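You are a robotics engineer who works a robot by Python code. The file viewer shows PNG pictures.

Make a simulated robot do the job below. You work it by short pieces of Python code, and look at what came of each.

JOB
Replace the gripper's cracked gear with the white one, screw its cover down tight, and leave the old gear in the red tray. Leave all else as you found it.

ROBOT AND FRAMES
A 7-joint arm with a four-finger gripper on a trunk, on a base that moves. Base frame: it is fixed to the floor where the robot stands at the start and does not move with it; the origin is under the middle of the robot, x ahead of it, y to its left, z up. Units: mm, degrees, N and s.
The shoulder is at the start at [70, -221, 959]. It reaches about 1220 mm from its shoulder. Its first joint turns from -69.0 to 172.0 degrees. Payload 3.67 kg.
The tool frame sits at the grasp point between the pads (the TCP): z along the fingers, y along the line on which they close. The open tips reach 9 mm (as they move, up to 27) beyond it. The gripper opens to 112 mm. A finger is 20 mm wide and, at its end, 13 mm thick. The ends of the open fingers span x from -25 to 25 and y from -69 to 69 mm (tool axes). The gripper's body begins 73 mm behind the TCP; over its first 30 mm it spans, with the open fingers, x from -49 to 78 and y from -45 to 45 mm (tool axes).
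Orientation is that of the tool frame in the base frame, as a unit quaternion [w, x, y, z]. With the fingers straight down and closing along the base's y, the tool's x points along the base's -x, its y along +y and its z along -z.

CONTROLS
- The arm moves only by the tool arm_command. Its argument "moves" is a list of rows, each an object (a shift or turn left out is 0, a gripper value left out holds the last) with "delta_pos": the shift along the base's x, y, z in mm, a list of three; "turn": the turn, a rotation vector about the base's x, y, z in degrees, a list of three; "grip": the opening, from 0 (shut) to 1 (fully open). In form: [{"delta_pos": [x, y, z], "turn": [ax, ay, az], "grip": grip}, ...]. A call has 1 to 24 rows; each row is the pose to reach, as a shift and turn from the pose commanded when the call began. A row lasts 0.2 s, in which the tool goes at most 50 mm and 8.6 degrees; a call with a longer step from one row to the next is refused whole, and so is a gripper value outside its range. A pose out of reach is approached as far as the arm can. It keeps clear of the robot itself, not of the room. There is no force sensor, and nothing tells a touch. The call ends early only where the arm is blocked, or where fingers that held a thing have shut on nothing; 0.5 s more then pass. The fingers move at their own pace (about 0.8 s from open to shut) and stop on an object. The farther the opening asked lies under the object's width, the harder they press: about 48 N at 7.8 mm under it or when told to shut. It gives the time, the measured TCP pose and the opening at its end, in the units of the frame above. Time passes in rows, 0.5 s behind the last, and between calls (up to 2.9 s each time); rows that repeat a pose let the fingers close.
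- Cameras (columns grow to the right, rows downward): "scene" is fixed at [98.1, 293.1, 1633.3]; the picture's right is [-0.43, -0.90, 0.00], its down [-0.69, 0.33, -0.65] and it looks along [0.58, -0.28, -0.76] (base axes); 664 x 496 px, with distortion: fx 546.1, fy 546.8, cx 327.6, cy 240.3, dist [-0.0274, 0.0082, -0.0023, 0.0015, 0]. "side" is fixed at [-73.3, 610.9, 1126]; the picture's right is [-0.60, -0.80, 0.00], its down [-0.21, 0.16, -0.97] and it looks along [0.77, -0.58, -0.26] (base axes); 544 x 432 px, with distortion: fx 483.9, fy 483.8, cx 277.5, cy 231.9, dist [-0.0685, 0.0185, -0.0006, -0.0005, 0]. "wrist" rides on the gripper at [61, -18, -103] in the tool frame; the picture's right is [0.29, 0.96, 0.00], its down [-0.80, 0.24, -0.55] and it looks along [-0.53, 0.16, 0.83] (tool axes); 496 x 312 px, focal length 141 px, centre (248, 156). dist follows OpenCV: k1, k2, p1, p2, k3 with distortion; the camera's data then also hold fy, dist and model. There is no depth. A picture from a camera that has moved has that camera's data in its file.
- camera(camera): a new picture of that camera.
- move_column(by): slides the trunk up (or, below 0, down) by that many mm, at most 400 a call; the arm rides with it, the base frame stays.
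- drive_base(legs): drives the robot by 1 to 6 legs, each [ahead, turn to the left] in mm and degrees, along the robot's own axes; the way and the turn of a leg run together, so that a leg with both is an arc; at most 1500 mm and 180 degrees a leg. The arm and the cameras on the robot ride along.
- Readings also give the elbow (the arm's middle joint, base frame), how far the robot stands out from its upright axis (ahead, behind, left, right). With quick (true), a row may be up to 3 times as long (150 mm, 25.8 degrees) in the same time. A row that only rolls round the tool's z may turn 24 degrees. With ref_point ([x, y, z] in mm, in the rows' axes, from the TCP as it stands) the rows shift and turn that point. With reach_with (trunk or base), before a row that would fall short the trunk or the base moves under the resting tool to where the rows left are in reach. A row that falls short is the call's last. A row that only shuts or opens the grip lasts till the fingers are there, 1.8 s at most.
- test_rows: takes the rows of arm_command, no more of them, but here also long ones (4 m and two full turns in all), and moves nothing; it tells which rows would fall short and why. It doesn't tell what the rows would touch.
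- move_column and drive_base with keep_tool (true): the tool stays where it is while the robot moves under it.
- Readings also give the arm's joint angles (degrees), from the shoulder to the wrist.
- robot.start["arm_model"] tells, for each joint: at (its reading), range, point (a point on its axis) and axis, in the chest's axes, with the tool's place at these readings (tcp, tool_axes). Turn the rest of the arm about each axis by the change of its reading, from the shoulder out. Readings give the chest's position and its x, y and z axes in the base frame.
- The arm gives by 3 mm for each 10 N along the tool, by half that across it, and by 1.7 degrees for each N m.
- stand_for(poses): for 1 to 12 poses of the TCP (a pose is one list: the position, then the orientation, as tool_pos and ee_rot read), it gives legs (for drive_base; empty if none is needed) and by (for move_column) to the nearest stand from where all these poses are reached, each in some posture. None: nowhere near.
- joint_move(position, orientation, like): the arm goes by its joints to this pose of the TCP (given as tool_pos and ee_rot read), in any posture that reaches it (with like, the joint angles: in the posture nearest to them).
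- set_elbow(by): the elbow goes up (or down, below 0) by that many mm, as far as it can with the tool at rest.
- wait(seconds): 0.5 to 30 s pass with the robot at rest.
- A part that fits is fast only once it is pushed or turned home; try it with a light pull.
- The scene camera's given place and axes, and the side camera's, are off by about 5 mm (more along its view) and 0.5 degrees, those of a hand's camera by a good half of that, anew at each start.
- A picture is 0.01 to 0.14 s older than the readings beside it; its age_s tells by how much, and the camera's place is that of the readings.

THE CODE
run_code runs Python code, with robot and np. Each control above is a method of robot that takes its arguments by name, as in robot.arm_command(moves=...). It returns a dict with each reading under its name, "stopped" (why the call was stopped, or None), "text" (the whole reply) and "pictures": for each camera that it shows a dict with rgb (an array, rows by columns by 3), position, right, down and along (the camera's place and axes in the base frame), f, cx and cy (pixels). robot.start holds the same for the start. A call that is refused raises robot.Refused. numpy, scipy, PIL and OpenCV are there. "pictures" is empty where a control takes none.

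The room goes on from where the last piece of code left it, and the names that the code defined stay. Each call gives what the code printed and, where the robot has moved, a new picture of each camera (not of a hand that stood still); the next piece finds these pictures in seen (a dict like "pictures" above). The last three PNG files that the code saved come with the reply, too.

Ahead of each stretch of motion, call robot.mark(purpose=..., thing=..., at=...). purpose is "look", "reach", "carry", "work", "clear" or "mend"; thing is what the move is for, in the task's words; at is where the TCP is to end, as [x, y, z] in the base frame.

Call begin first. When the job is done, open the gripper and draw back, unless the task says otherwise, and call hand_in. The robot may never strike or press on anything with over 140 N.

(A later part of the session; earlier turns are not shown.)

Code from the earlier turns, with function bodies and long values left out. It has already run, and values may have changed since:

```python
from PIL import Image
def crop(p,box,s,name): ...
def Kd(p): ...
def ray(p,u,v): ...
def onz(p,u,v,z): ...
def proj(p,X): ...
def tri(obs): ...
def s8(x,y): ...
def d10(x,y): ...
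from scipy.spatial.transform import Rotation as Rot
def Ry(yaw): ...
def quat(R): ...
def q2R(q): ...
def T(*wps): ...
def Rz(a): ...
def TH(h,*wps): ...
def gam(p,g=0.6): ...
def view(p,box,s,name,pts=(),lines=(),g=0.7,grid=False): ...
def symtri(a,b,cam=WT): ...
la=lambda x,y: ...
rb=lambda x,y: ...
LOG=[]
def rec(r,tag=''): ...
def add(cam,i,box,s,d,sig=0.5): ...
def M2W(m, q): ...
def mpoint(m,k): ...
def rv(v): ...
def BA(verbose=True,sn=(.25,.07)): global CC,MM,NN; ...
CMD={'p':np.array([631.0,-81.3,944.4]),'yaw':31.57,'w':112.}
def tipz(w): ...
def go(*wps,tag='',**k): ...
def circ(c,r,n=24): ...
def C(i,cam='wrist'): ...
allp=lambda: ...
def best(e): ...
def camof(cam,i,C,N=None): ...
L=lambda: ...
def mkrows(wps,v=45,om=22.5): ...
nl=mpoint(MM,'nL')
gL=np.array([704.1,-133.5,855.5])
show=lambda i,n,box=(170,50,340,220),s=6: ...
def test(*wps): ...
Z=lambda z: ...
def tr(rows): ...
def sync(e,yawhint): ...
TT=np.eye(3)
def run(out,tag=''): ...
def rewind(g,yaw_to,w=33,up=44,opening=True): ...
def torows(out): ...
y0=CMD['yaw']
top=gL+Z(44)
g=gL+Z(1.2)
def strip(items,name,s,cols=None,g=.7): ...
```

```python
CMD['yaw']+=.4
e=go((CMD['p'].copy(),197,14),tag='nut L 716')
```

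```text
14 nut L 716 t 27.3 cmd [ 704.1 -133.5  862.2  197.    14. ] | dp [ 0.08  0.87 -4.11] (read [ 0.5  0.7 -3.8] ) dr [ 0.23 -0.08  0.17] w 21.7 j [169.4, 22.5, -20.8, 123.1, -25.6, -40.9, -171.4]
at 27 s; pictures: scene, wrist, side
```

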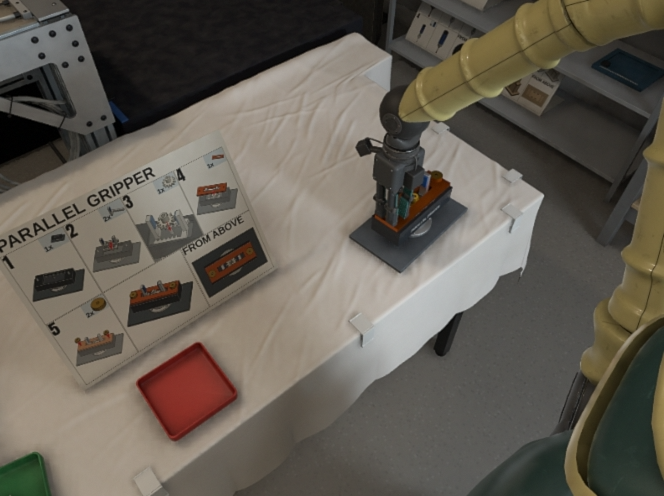

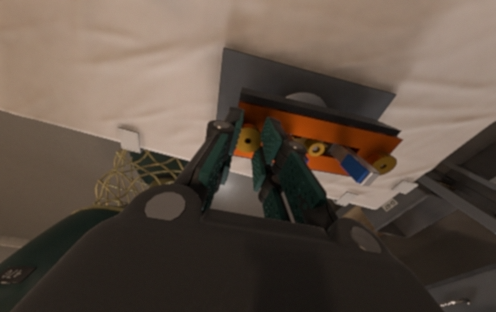

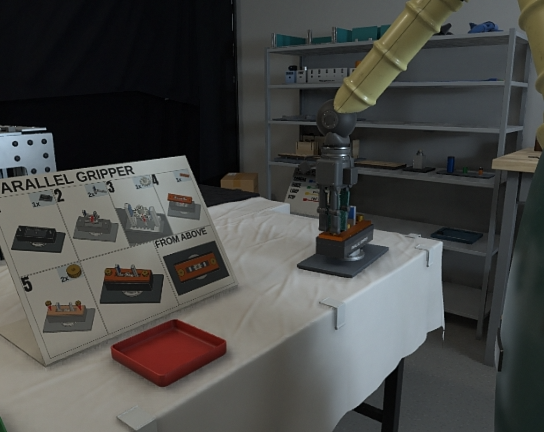

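```python
def unscrew(g,y0,steps,tot):
    y=y0
    for k,d in enumerate(steps):
        if k==0: e=go((g,y,14),(g+Z(3),y+8,14),(g+Z(3),y+d-8,14),(g+Z(4.5+d/360),y+d,14),tag='un %d'%(tot+d))
        else: e=go((CMD['p'].copy(),y+d,14),tag='un %d'%(tot+d))
        y+=d;tot+=d
        if e['p'][2]-e['cmd'][2]>-1.7: print('FREE');return True
    return False
e=run(rewind(gL+Z(2.2),-158.6,w=32),'rewound')
assert np.linalg.norm(e['p']-e['cmd'][:3])<2.2
unscrew(gL+Z(2.2),-158.6,[90,90,90,85.6],716)
```

```text
15 rewound t 32.5 cmd [ 704.1 -133.5  857.7 -158.6   32. ] | dp [-0.3   0.56 -0.  ] (read [0.5 0.6 0.4] ) dr [-0.17  0.09 -0.13] w 31.7 j [146.0, -13.1, -46.8, 123.0, 44.4, -49.7, 120.1]
16 un 806 t 34.5 cmd [ 704.1  -133.5   862.45  -68.6    14.  ] | dp [ 0.07  0.39 -4.08] (read [ 0.5   0.9  -4.25] ) dr [-0.01 -0.05  0.07] w 22.1 j [159.1, 2.4, -32.7, 123.1, 14.7, -38.8, 57.0]
17 un 896 t 35.8 cmd [ 704.1  -133.5   862.45   21.4    14.  ] | dp [ 0.43  0.33 -3.98] (read [ 0.6  -0.5  -3.05] ) dr [-0.14  0.08  0.36] w 22.1 j [168.5, 20.5, -21.7, 123.0, -22.5, -40.4, 1.2]
18 un 986 t 37.1 cmd [ 704.1  -133.5   862.45  111.4    14.  ] | dp [ 0.26  0.08 -3.19] (read [ 0.5  -0.5  -2.65] ) dr [0.06 0.09 0.14] w 22.1 j [169.5, 22.6, -20.6, 123.0, -26.0, -41.4, -85.4]
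19 un 1071 t 38.4 cmd [ 704.1  -133.5   862.45  197.     14.  ] | dp [ 0.66  0.79 -3.06] (read [ 1.7   0.4  -3.45] ) dr [0.08 0.04 0.48] w 22.1 j [169.5, 22.4, -20.8, 123.0, -25.4, -41.3, -171.8]
at 38 s; pictures: scene, wrist, side
```

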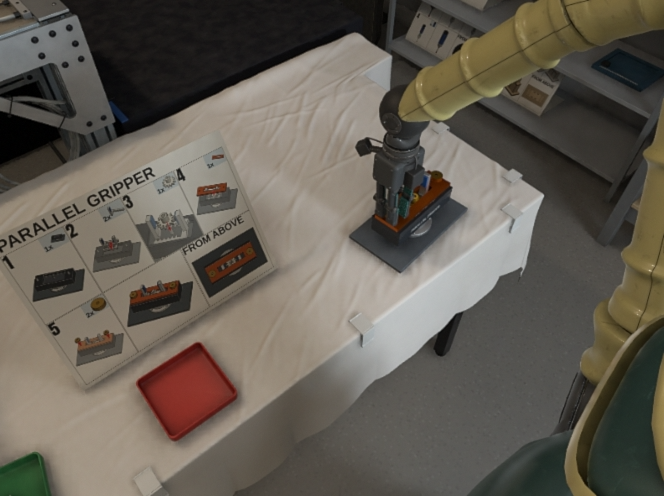

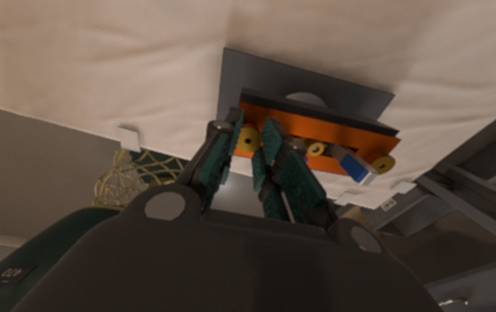

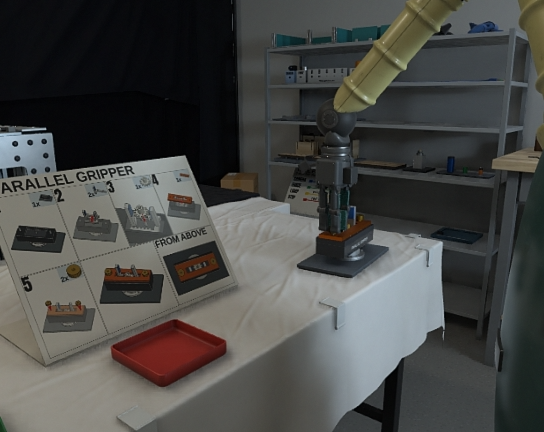

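```python
e=run(rewind(gL+Z(3.2),-158.6,w=32),'rewound')
assert np.linalg.norm(e['p']-e['cmd'][:3])<2.2
strip([(LOG[i]['wrist'],(232,120,264,156)) for i in (3,10,15,20)],'a.png',11)
unscrew(gL+Z(3.2),-158.6,[90,180,85.6],1071)
```

```text
20 rewound t 43.4 cmd [ 704.1 -133.5  858.7 -158.6   32. ] | dp [-0.92  0.41 -0.11] (read [-0.7  0.9 -0.6] ) dr [-0.06  0.16 -0.15] w 31.7 j [147.7, -11.6, -45.1, 123.0, 41.9, -48.3, 122.5]
21 un 1161 t 45.5 cmd [ 704.1  -133.5   863.45  -68.6    14.  ] | dp [ 0.37 -0.34 -4.47] (read [ 0.1  -0.1  -4.25] ) dr [0.24 0.33 0.04] w 22.1 j [160.5, 4.7, -31.2, 122.8, 10.0, -38.8, 61.3]
22 un 1341 t 47.5 cmd [ 704.1  -133.5   863.45  111.4    14.  ] | dp [ 0.2  -0.06 -3.37] (read [ 0.1  -0.3  -3.05] ) dr [0.22 0.09 0.37] w 22.1 j [169.5, 22.4, -20.8, 123.0, -25.2, -41.4, -86.4]
23 un 1426 t 48.8 cmd [ 704.1  -133.5   863.45  197.     14.  ] | dp [ 0.09 -0.23 -3.07] (read [ 0.1  -0.4  -2.75] ) dr [ 0.25  0.13 -0.01] w 22.1 j [169.5, 22.3, -20.9, 122.9, -24.9, -41.4, -171.9]
at 49 s; pictures: scene, wrist, side, a.png
```

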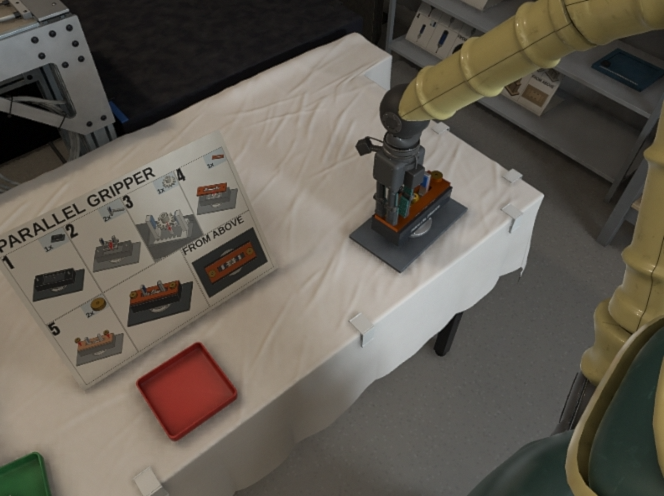

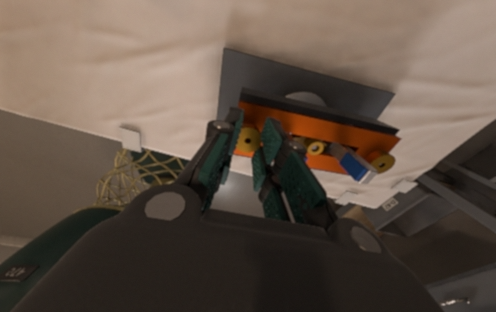

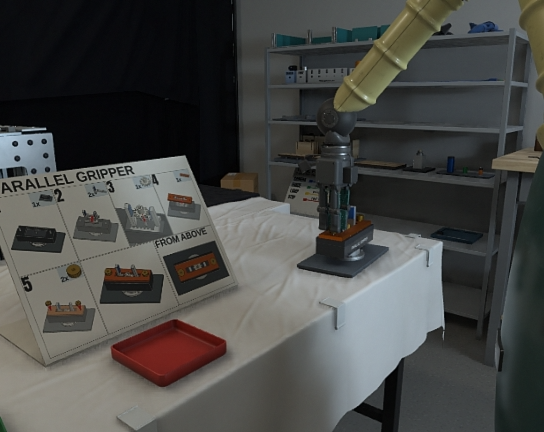

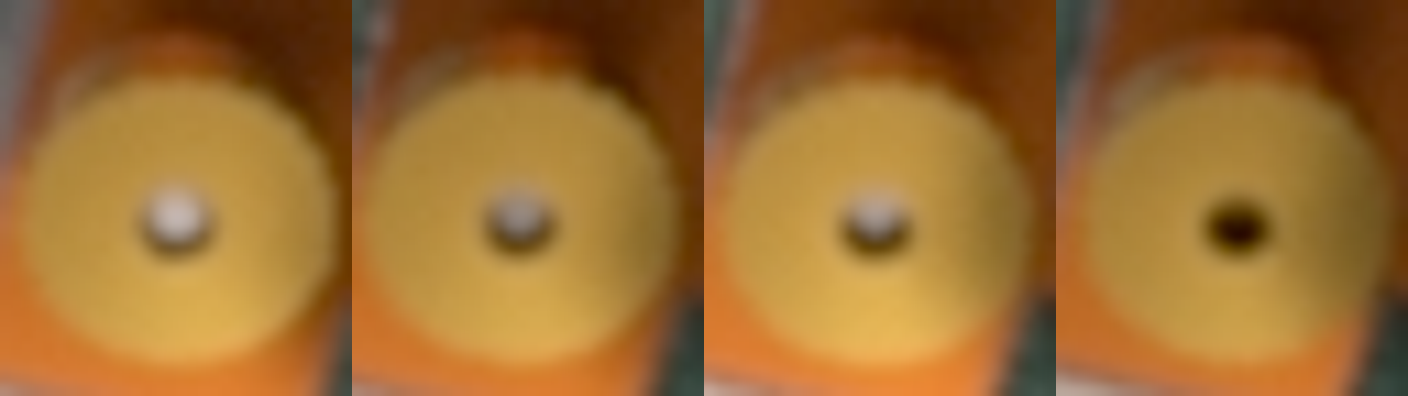

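```python
e=run(rewind(gL+Z(4.2),-158.6,w=32),'rewound')
assert np.linalg.norm(e['p']-e['cmd'][:3])<2.2
i0=len(LOG)-1
unscrew(gL+Z(4.2),-158.6,[90,180,85.6],1426)
strip([(LOG[i]['wrist'],(232,120,264,156)) for i in (3,15,20,i0)],'a.png',11)
strip([(LOG[i]['side'],(318,215,348,245)) for i in (6,13,18,22,-2,-1)],'b.png',14,3)
```

```text
24 rewound t 53.9 cmd [ 704.1 -133.5  859.7 -158.6   32. ] | dp [ 0.01 -0.05 -0.02] (read [ 0.6 -0.4  0.2] ) dr [-0.08  0.23 -0.17] w 31.6 j [147.7, -11.6, -45.3, 122.8, 41.6, -48.7, 122.5]
25 un 1516 t 55.9 cmd [ 704.1  -133.5   864.45  -68.6    14.  ] | dp [ 0.71 -0.69  0.68] (read [0.7  0.   0.35] ) dr [ 0.27 -0.13  0.12] w 22.0 j [160.7, 4.3, -31.5, 122.7, 10.6, -39.1, 60.7]
FREE
at 56 s; pictures: scene, wrist, side, a.png, b.png
```

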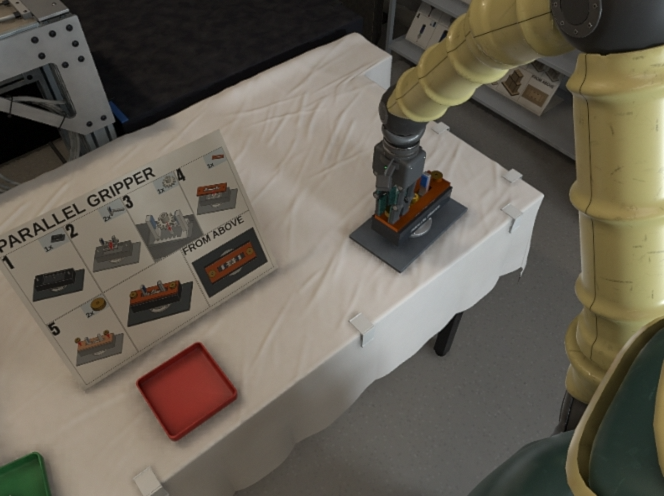

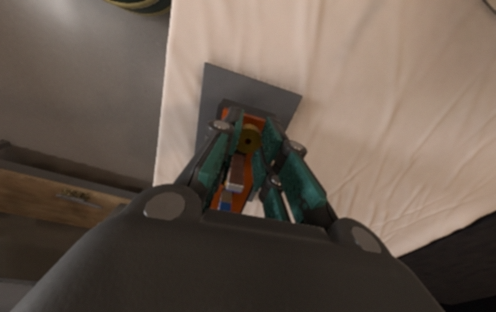

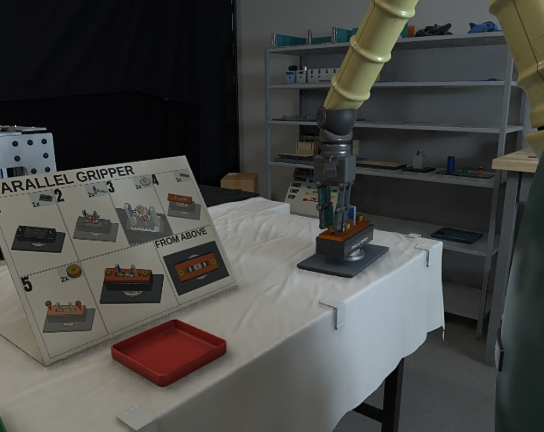

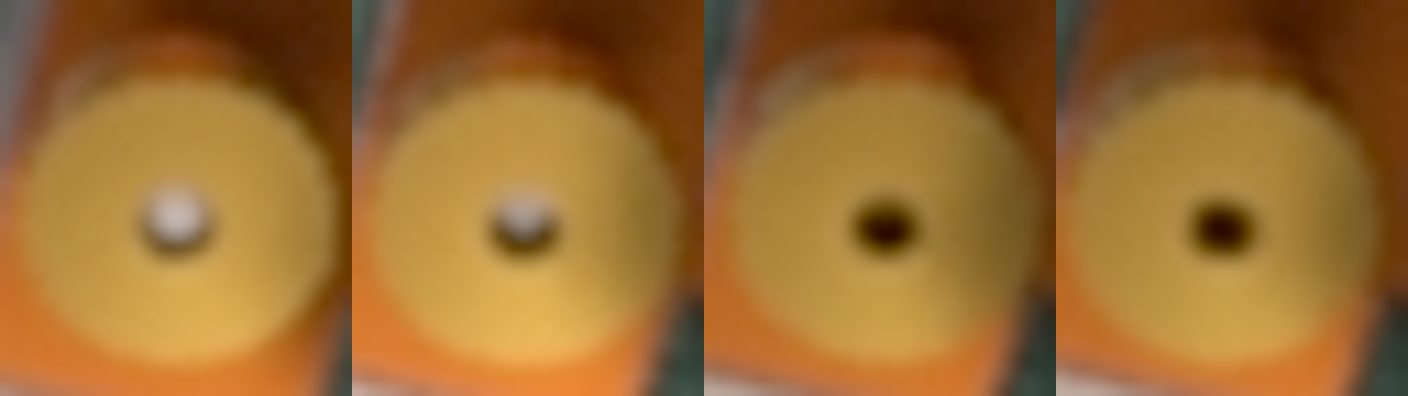

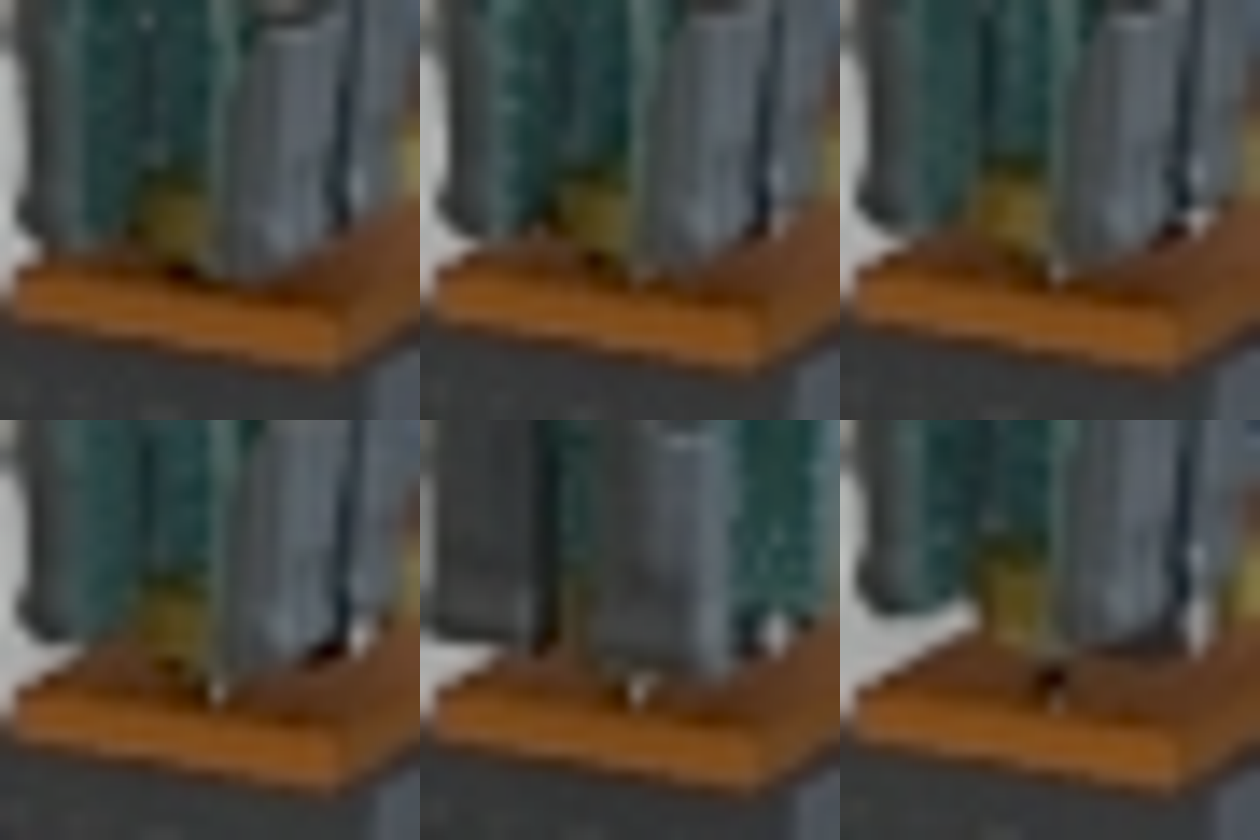

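```python
from scipy.interpolate import PchipInterpolator
def smooth(wps,v=45,om=8.3,vend=8,vstart=20,rad=25):
    # rounded polyline through waypoints (pos,yaw,w); eased start and end
    Q=np.array([np.r_[CMD['p'],CMD['yaw'],CMD['w']]]+[np.r_[a[0],a[1],a[2]] for a in wps],float)
    pts=[Q[0]]
    for i in range(1,len(Q)-1):
        a,b,c=Q[i-1],Q[i],Q[i+1];la=np.linalg.norm((b-a)[:3]);lc=np.linalg.norm((c-b)[:3])
        A=b+(a-b)*min(.5,rad/max(la,1e-6));Cc=b+(c-b)*min(.5,rad/max(lc,1e-6))
        pts+=[(1-t)**2*A+2*t*(1-t)*b+t*t*Cc for t in np.linspace(0,1,9)]
    pts.append(Q[-1]);F=np.vstack([np.linspace(a,b,40,endpoint=False) for a,b in zip(pts[:-1],pts[1:])]+[Q[-1]])
    ds=np.linalg.norm(np.diff(F[:,:3],axis=0),axis=1);s=np.r_[0,np.cumsum(ds)];sm=(s[1:]+s[:-1])/2
    vv=np.minimum(v,np.minimum(np.sqrt(vstart**2+40*sm),np.sqrt(vend**2+22*(s[-1]-sm))))
    t=np.r_[0,np.cumsum(np.maximum(ds/vv,abs(np.diff(F[:,3]))/om)+1e-9)];n=int(np.ceil(t[-1]))
    return [np.array([np.interp(tt,t,F[:,j]) for j in range(5)]) for tt in np.linspace(0,t[-1],n+1)[1:]]
def fly(*wps,tag='',**k):
    rows=smooth(wps,**k)
    while len(rows)>24:
        n=len(rows)//int(np.ceil(len(rows)/24));run(rows[:n],tag+' ..');rows=rows[n:]
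    return run(rows,tag)
Mw=lambda x,y,z:M2W(MM,(x,y,z))
parkL=Mw(0,178,777.3)
robot.mark(purpose='carry',thing="the cover's left nut",at=list(parkL))
e=fly((gL+Z(45),-68.6,14),(Mw(0,178,890),-100,14),(parkL+Z(25),-120,14),(parkL,-120,14),vstart=12,vend=4,tag='nut L down')
view(C(-1),(170,50,496,312),4,'a.png',allp());strip([(LOG[-1]['side'],(250,220,350,310))],'b.png',9)
```

```text
26 nut L down t 57.0 cmd [ 666.65  -37.7   777.3  -120.     14.  ] | dp [ 12.22 -35.6  116.89] (read [ 11.95 -35.8  117.2 ] ) dr [-0.25 -0.17 31.35] w 11.6 j [160.9, -5.9, -29.8, 124.3, 20.8, -43.4, 77.7]
clock: 57.0
tool_pos: [678.6, -73.5, 894.5]
ee_rot: [0.002, 0.699, 0.715, 0.0]
grip_width: 11.6
joint angles: [160.9, -5.9, -29.8, 124.3, 20.8, -43.4, 77.7]
elbow: [329.5, -18.2, 1440.2]
joints allow a turn about the tool's z of: [40.0, -280.0]
trunk travel left (down, up): [-407.0, 433.0]
robot x, y, heading: [-0.4, 1.2, 31.4]
stands out: [611.0, 280.0, 300.0, 486.0]
chest position: [-0.6, 0.3, 958.4]
chest axes: [[0.8523, 0.523, -0.0003], [-0.523, 0.8523, -0.0005], [-0.0001, 0.0006, 1.0]]
stopped in row 4: the held thing left the tool; the commanded pose is now the measured one
Traceback (most recent call last):
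  File "code32", line 24, in <module>
    e=fly((gL+Z(45),-68.6,14),(Mw(0,178,890),-100,14),(parkL+Z(25),-120,14),(parkL,-120,14),vstart=12,vend=4,tag='nut L down')
  File "code32", line 20, in fly
    return run(rows,tag)
  File "code24", line 25, in run
    print(r['text']); raise RuntimeError('call ended oddly: %s %s'%(r['stopped'],odd))
                      ^^^^^^^^^^^^^^^^^^^^^^^^^^^^^^^^^^^^^^^^^^^^^^^^^^^^^^^^^^^^^^^^
RuntimeError: call ended oddly: stopped in row 4: the held thing left the tool; the commanded pose is now the measured one ['stopped in row 4: the held thing left the tool; the commanded pose is now the measured one']
at 57 s; pictures: scene, wrist, side
```

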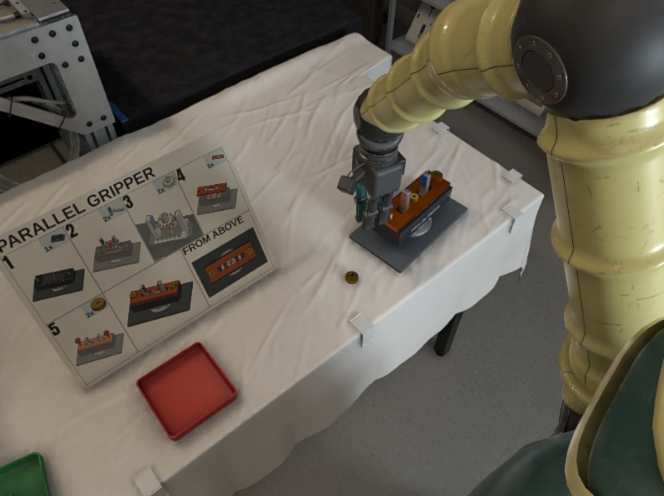

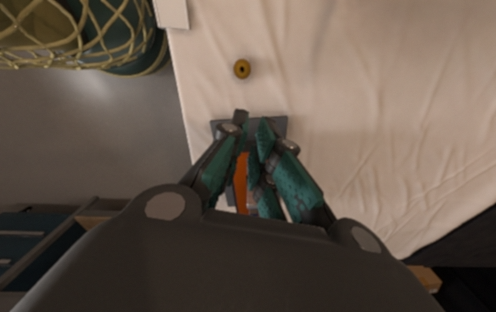

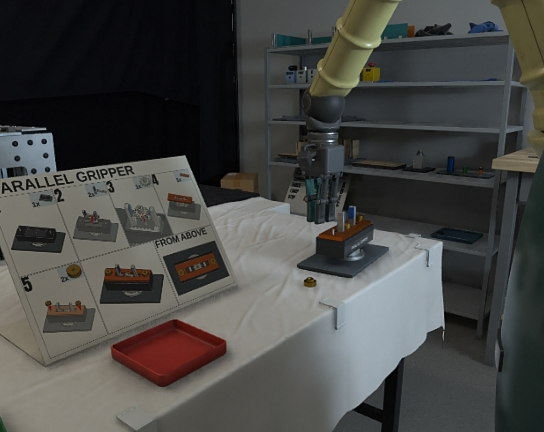

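```python
e=LOG[-1]
CMD.update(p=LOG[25]['cmd'][:3].copy(),yaw=-68.6,w=14)
print(np.array(smooth([(gL+Z(45),-68.6,14),(Mw(0,178,890),-100,14),(parkL+Z(25),-120,14),(parkL,-120,14)],vstart=12,vend=4)))
sync(e,-88)
for c in ('wrist','scene','side'): e[c+'_early']=e[c]; e[c]=seen[c]
strip([(e['side'],(295,268,325,298)),(e['scene'],(337,262,367,292)),(e['wrist'],(227,54,257,84)),(e['side_early'],(295,268,325,298)),(e['scene_early'],(337,262,367,292)),(e['wrist_early'],(227,54,257,84))],'a.png',15,3)
strip([(e['side'],(310,200,380,260)),(e['scene'],(365,185,435,245))],'b.png',11)
view(C(-1),(190,90,340,230),7,'c.png')
print(tri([(C(-1),242,68.5),(C(-1,'scene'),351.3,276.5),(C(-1,'side'),309.7,280)]))
```

```text
[[ 704.04 -133.35  884.19  -68.65   14.  ]
 [ 696.51 -114.09  898.18  -74.96   14.  ]
 [ 687.33  -90.59  895.8   -82.66   14.  ]
 [ 678.14  -67.1   893.22  -90.37   14.  ]
 [ 670.02  -46.31  887.05  -98.07   14.  ]
 [ 666.65  -37.7   864.7  -105.77   14.  ]
 [ 666.65  -37.7   831.08 -113.44   14.  ]
 [ 666.65  -37.7   803.68 -118.82   14.  ]
 [ 666.65  -37.7   785.76 -120.     14.  ]
 [ 666.65  -37.7   777.3  -120.     14.  ]]
(array([655.2, -23.9, 750.4]), [np.float64(0.6), np.float64(0.7), np.float64(0.5)])
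at 57 s; pictures: a.png, b.png, c.png
```

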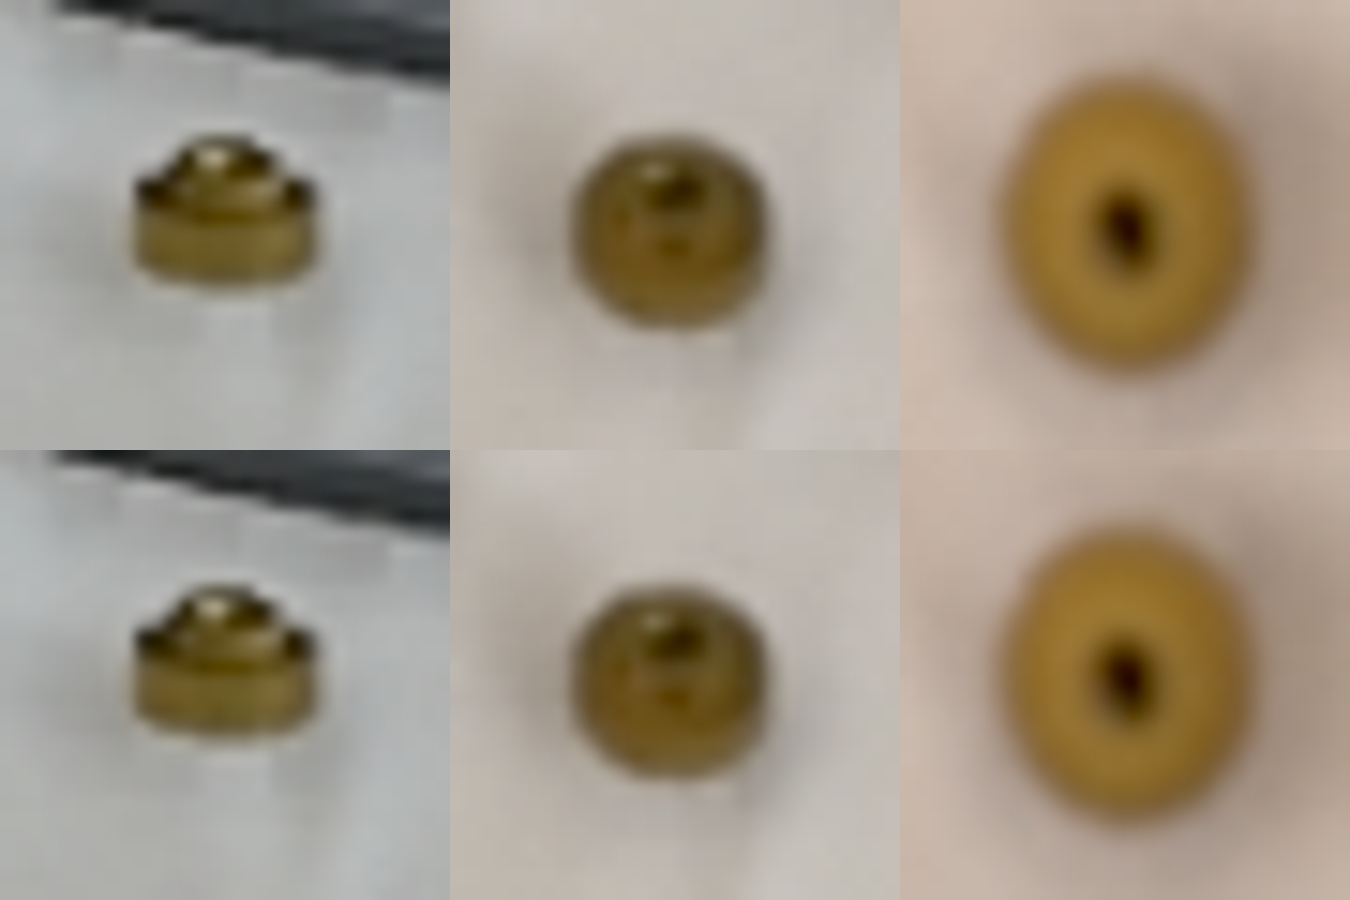

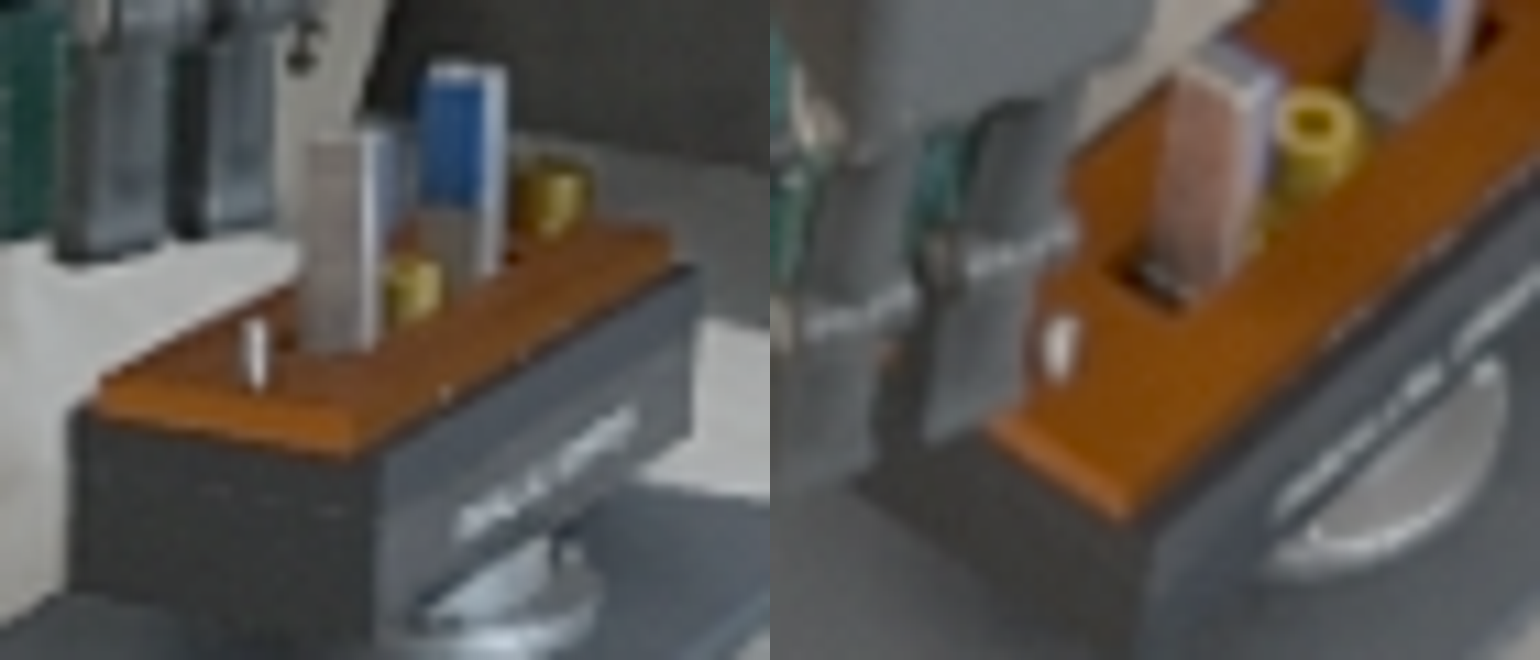

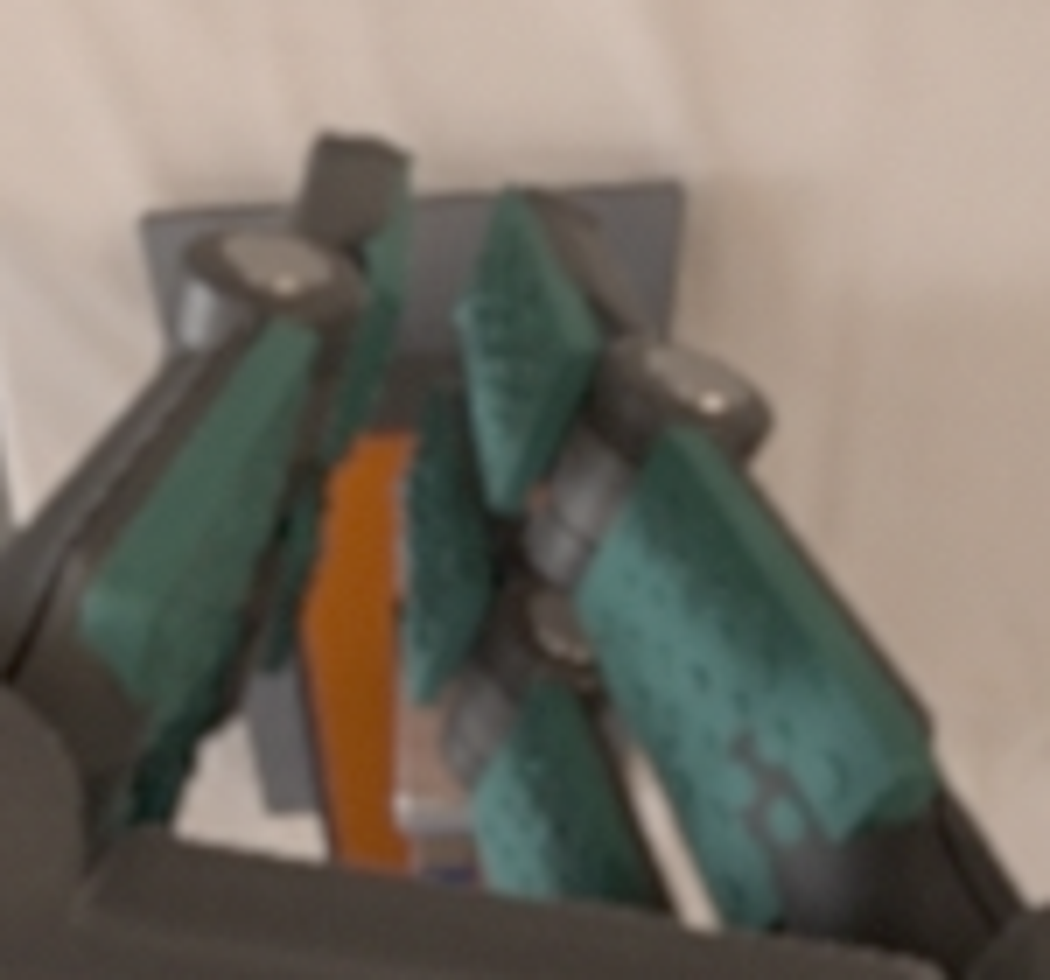

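```python
strip([(LOG[i]['wrist'],(226,104,280,160)) for i in (5,11,16,21,23,25)],'a.png',9,3)
strip([(LOG[i]['side'],(318,212,348,242)) for i in (0,5,21,25)],'b.png',22,2,g=.5)
for z in (821.6,825.6,829,837.1): print(z,(proj(C(0,'side'),[nl[0],nl[1],z])[0]+.5-[318,212])*22)
```

```text
821.6 [334.55 498.95]
825.6 [335.58 461.84]
829 [336.46 430.24]
837.1 [338.55 354.75]
at 57 s; pictures: a.png, b.png
```

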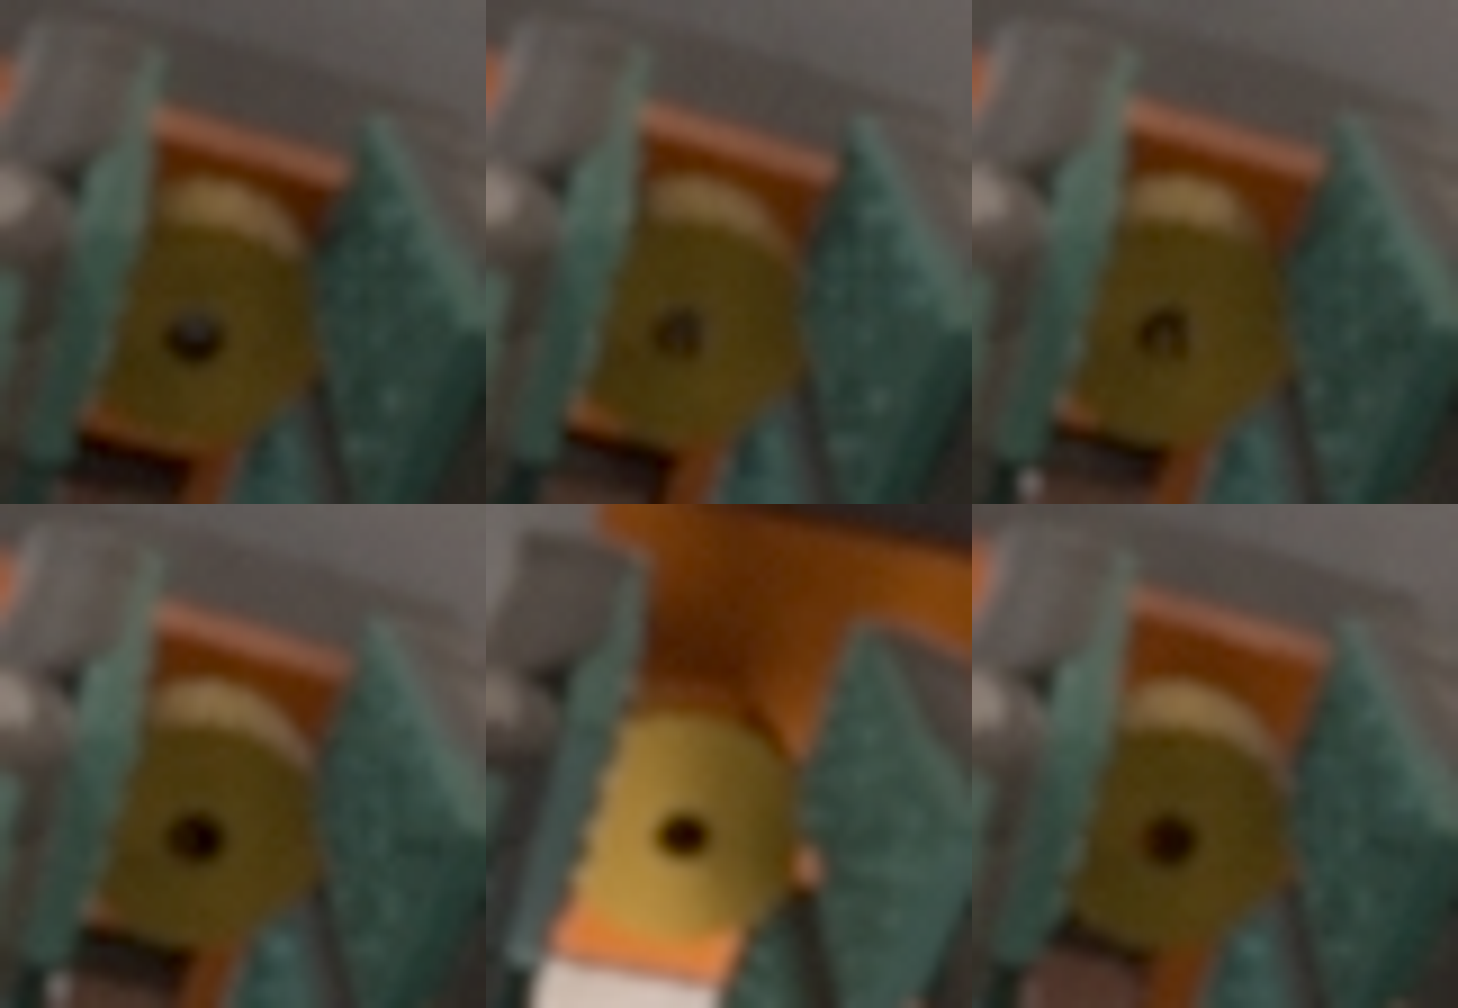

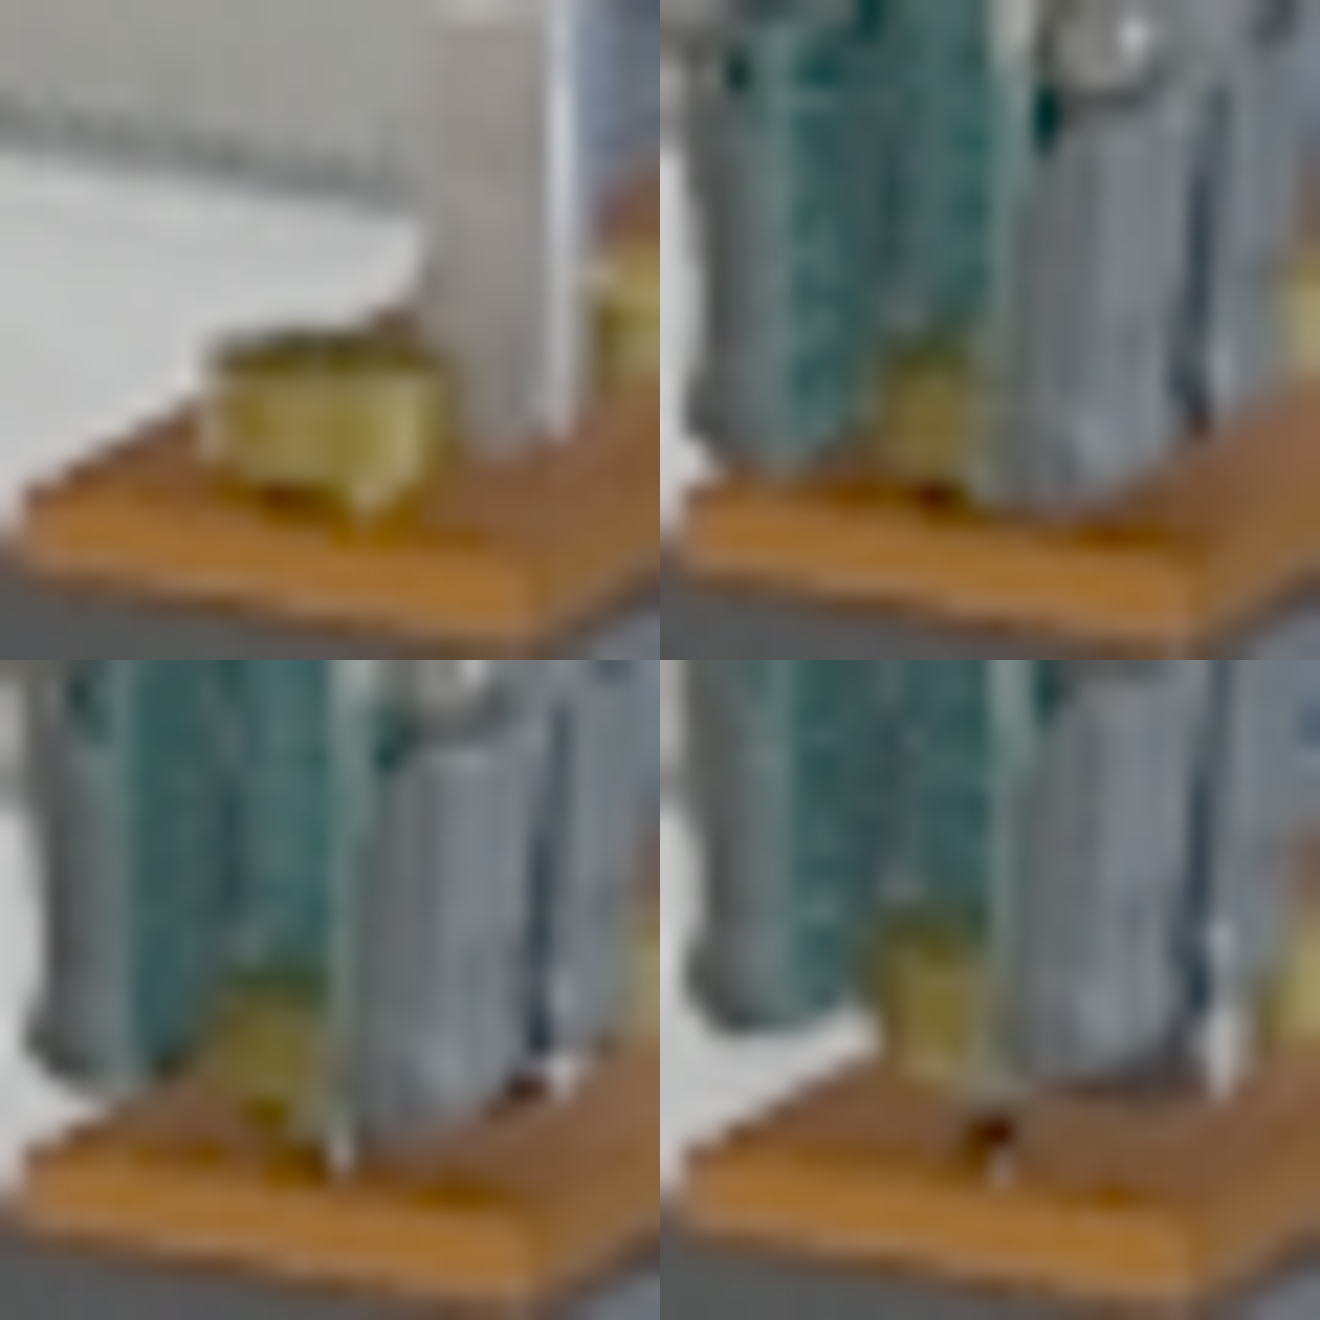

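```python
def tipsW(i,w=None):
    e=LOG[i];w=w or e['w'];return [e['p']+e['R']@[x,s*(w/2+t),tipz(w)] for x in (-25,-5,5,25) for s in (1,-1) for t in (0,13)]
n0=np.array([655.2,-23.9,744.4])
view(C(26,'side'),(290,195,360,295),12,'a.png',allp()+tipsW(26)+[mpoint(MM,k)-Z(6) for k in ('pFL','pNL')],[circ(n0,13),circ(n0+Z(11),13),circ(n0+Z(15.5),7)])
view(C(9),(60,0,330,210),5,'b.png',allp())
view(C(26),(205,50,295,130),12,'c.png',allp(),[circ(n0+Z(11),13),circ(n0+Z(15.5),7)])
```

```text
at 57 s; pictures: a.png, b.png, c.png
```

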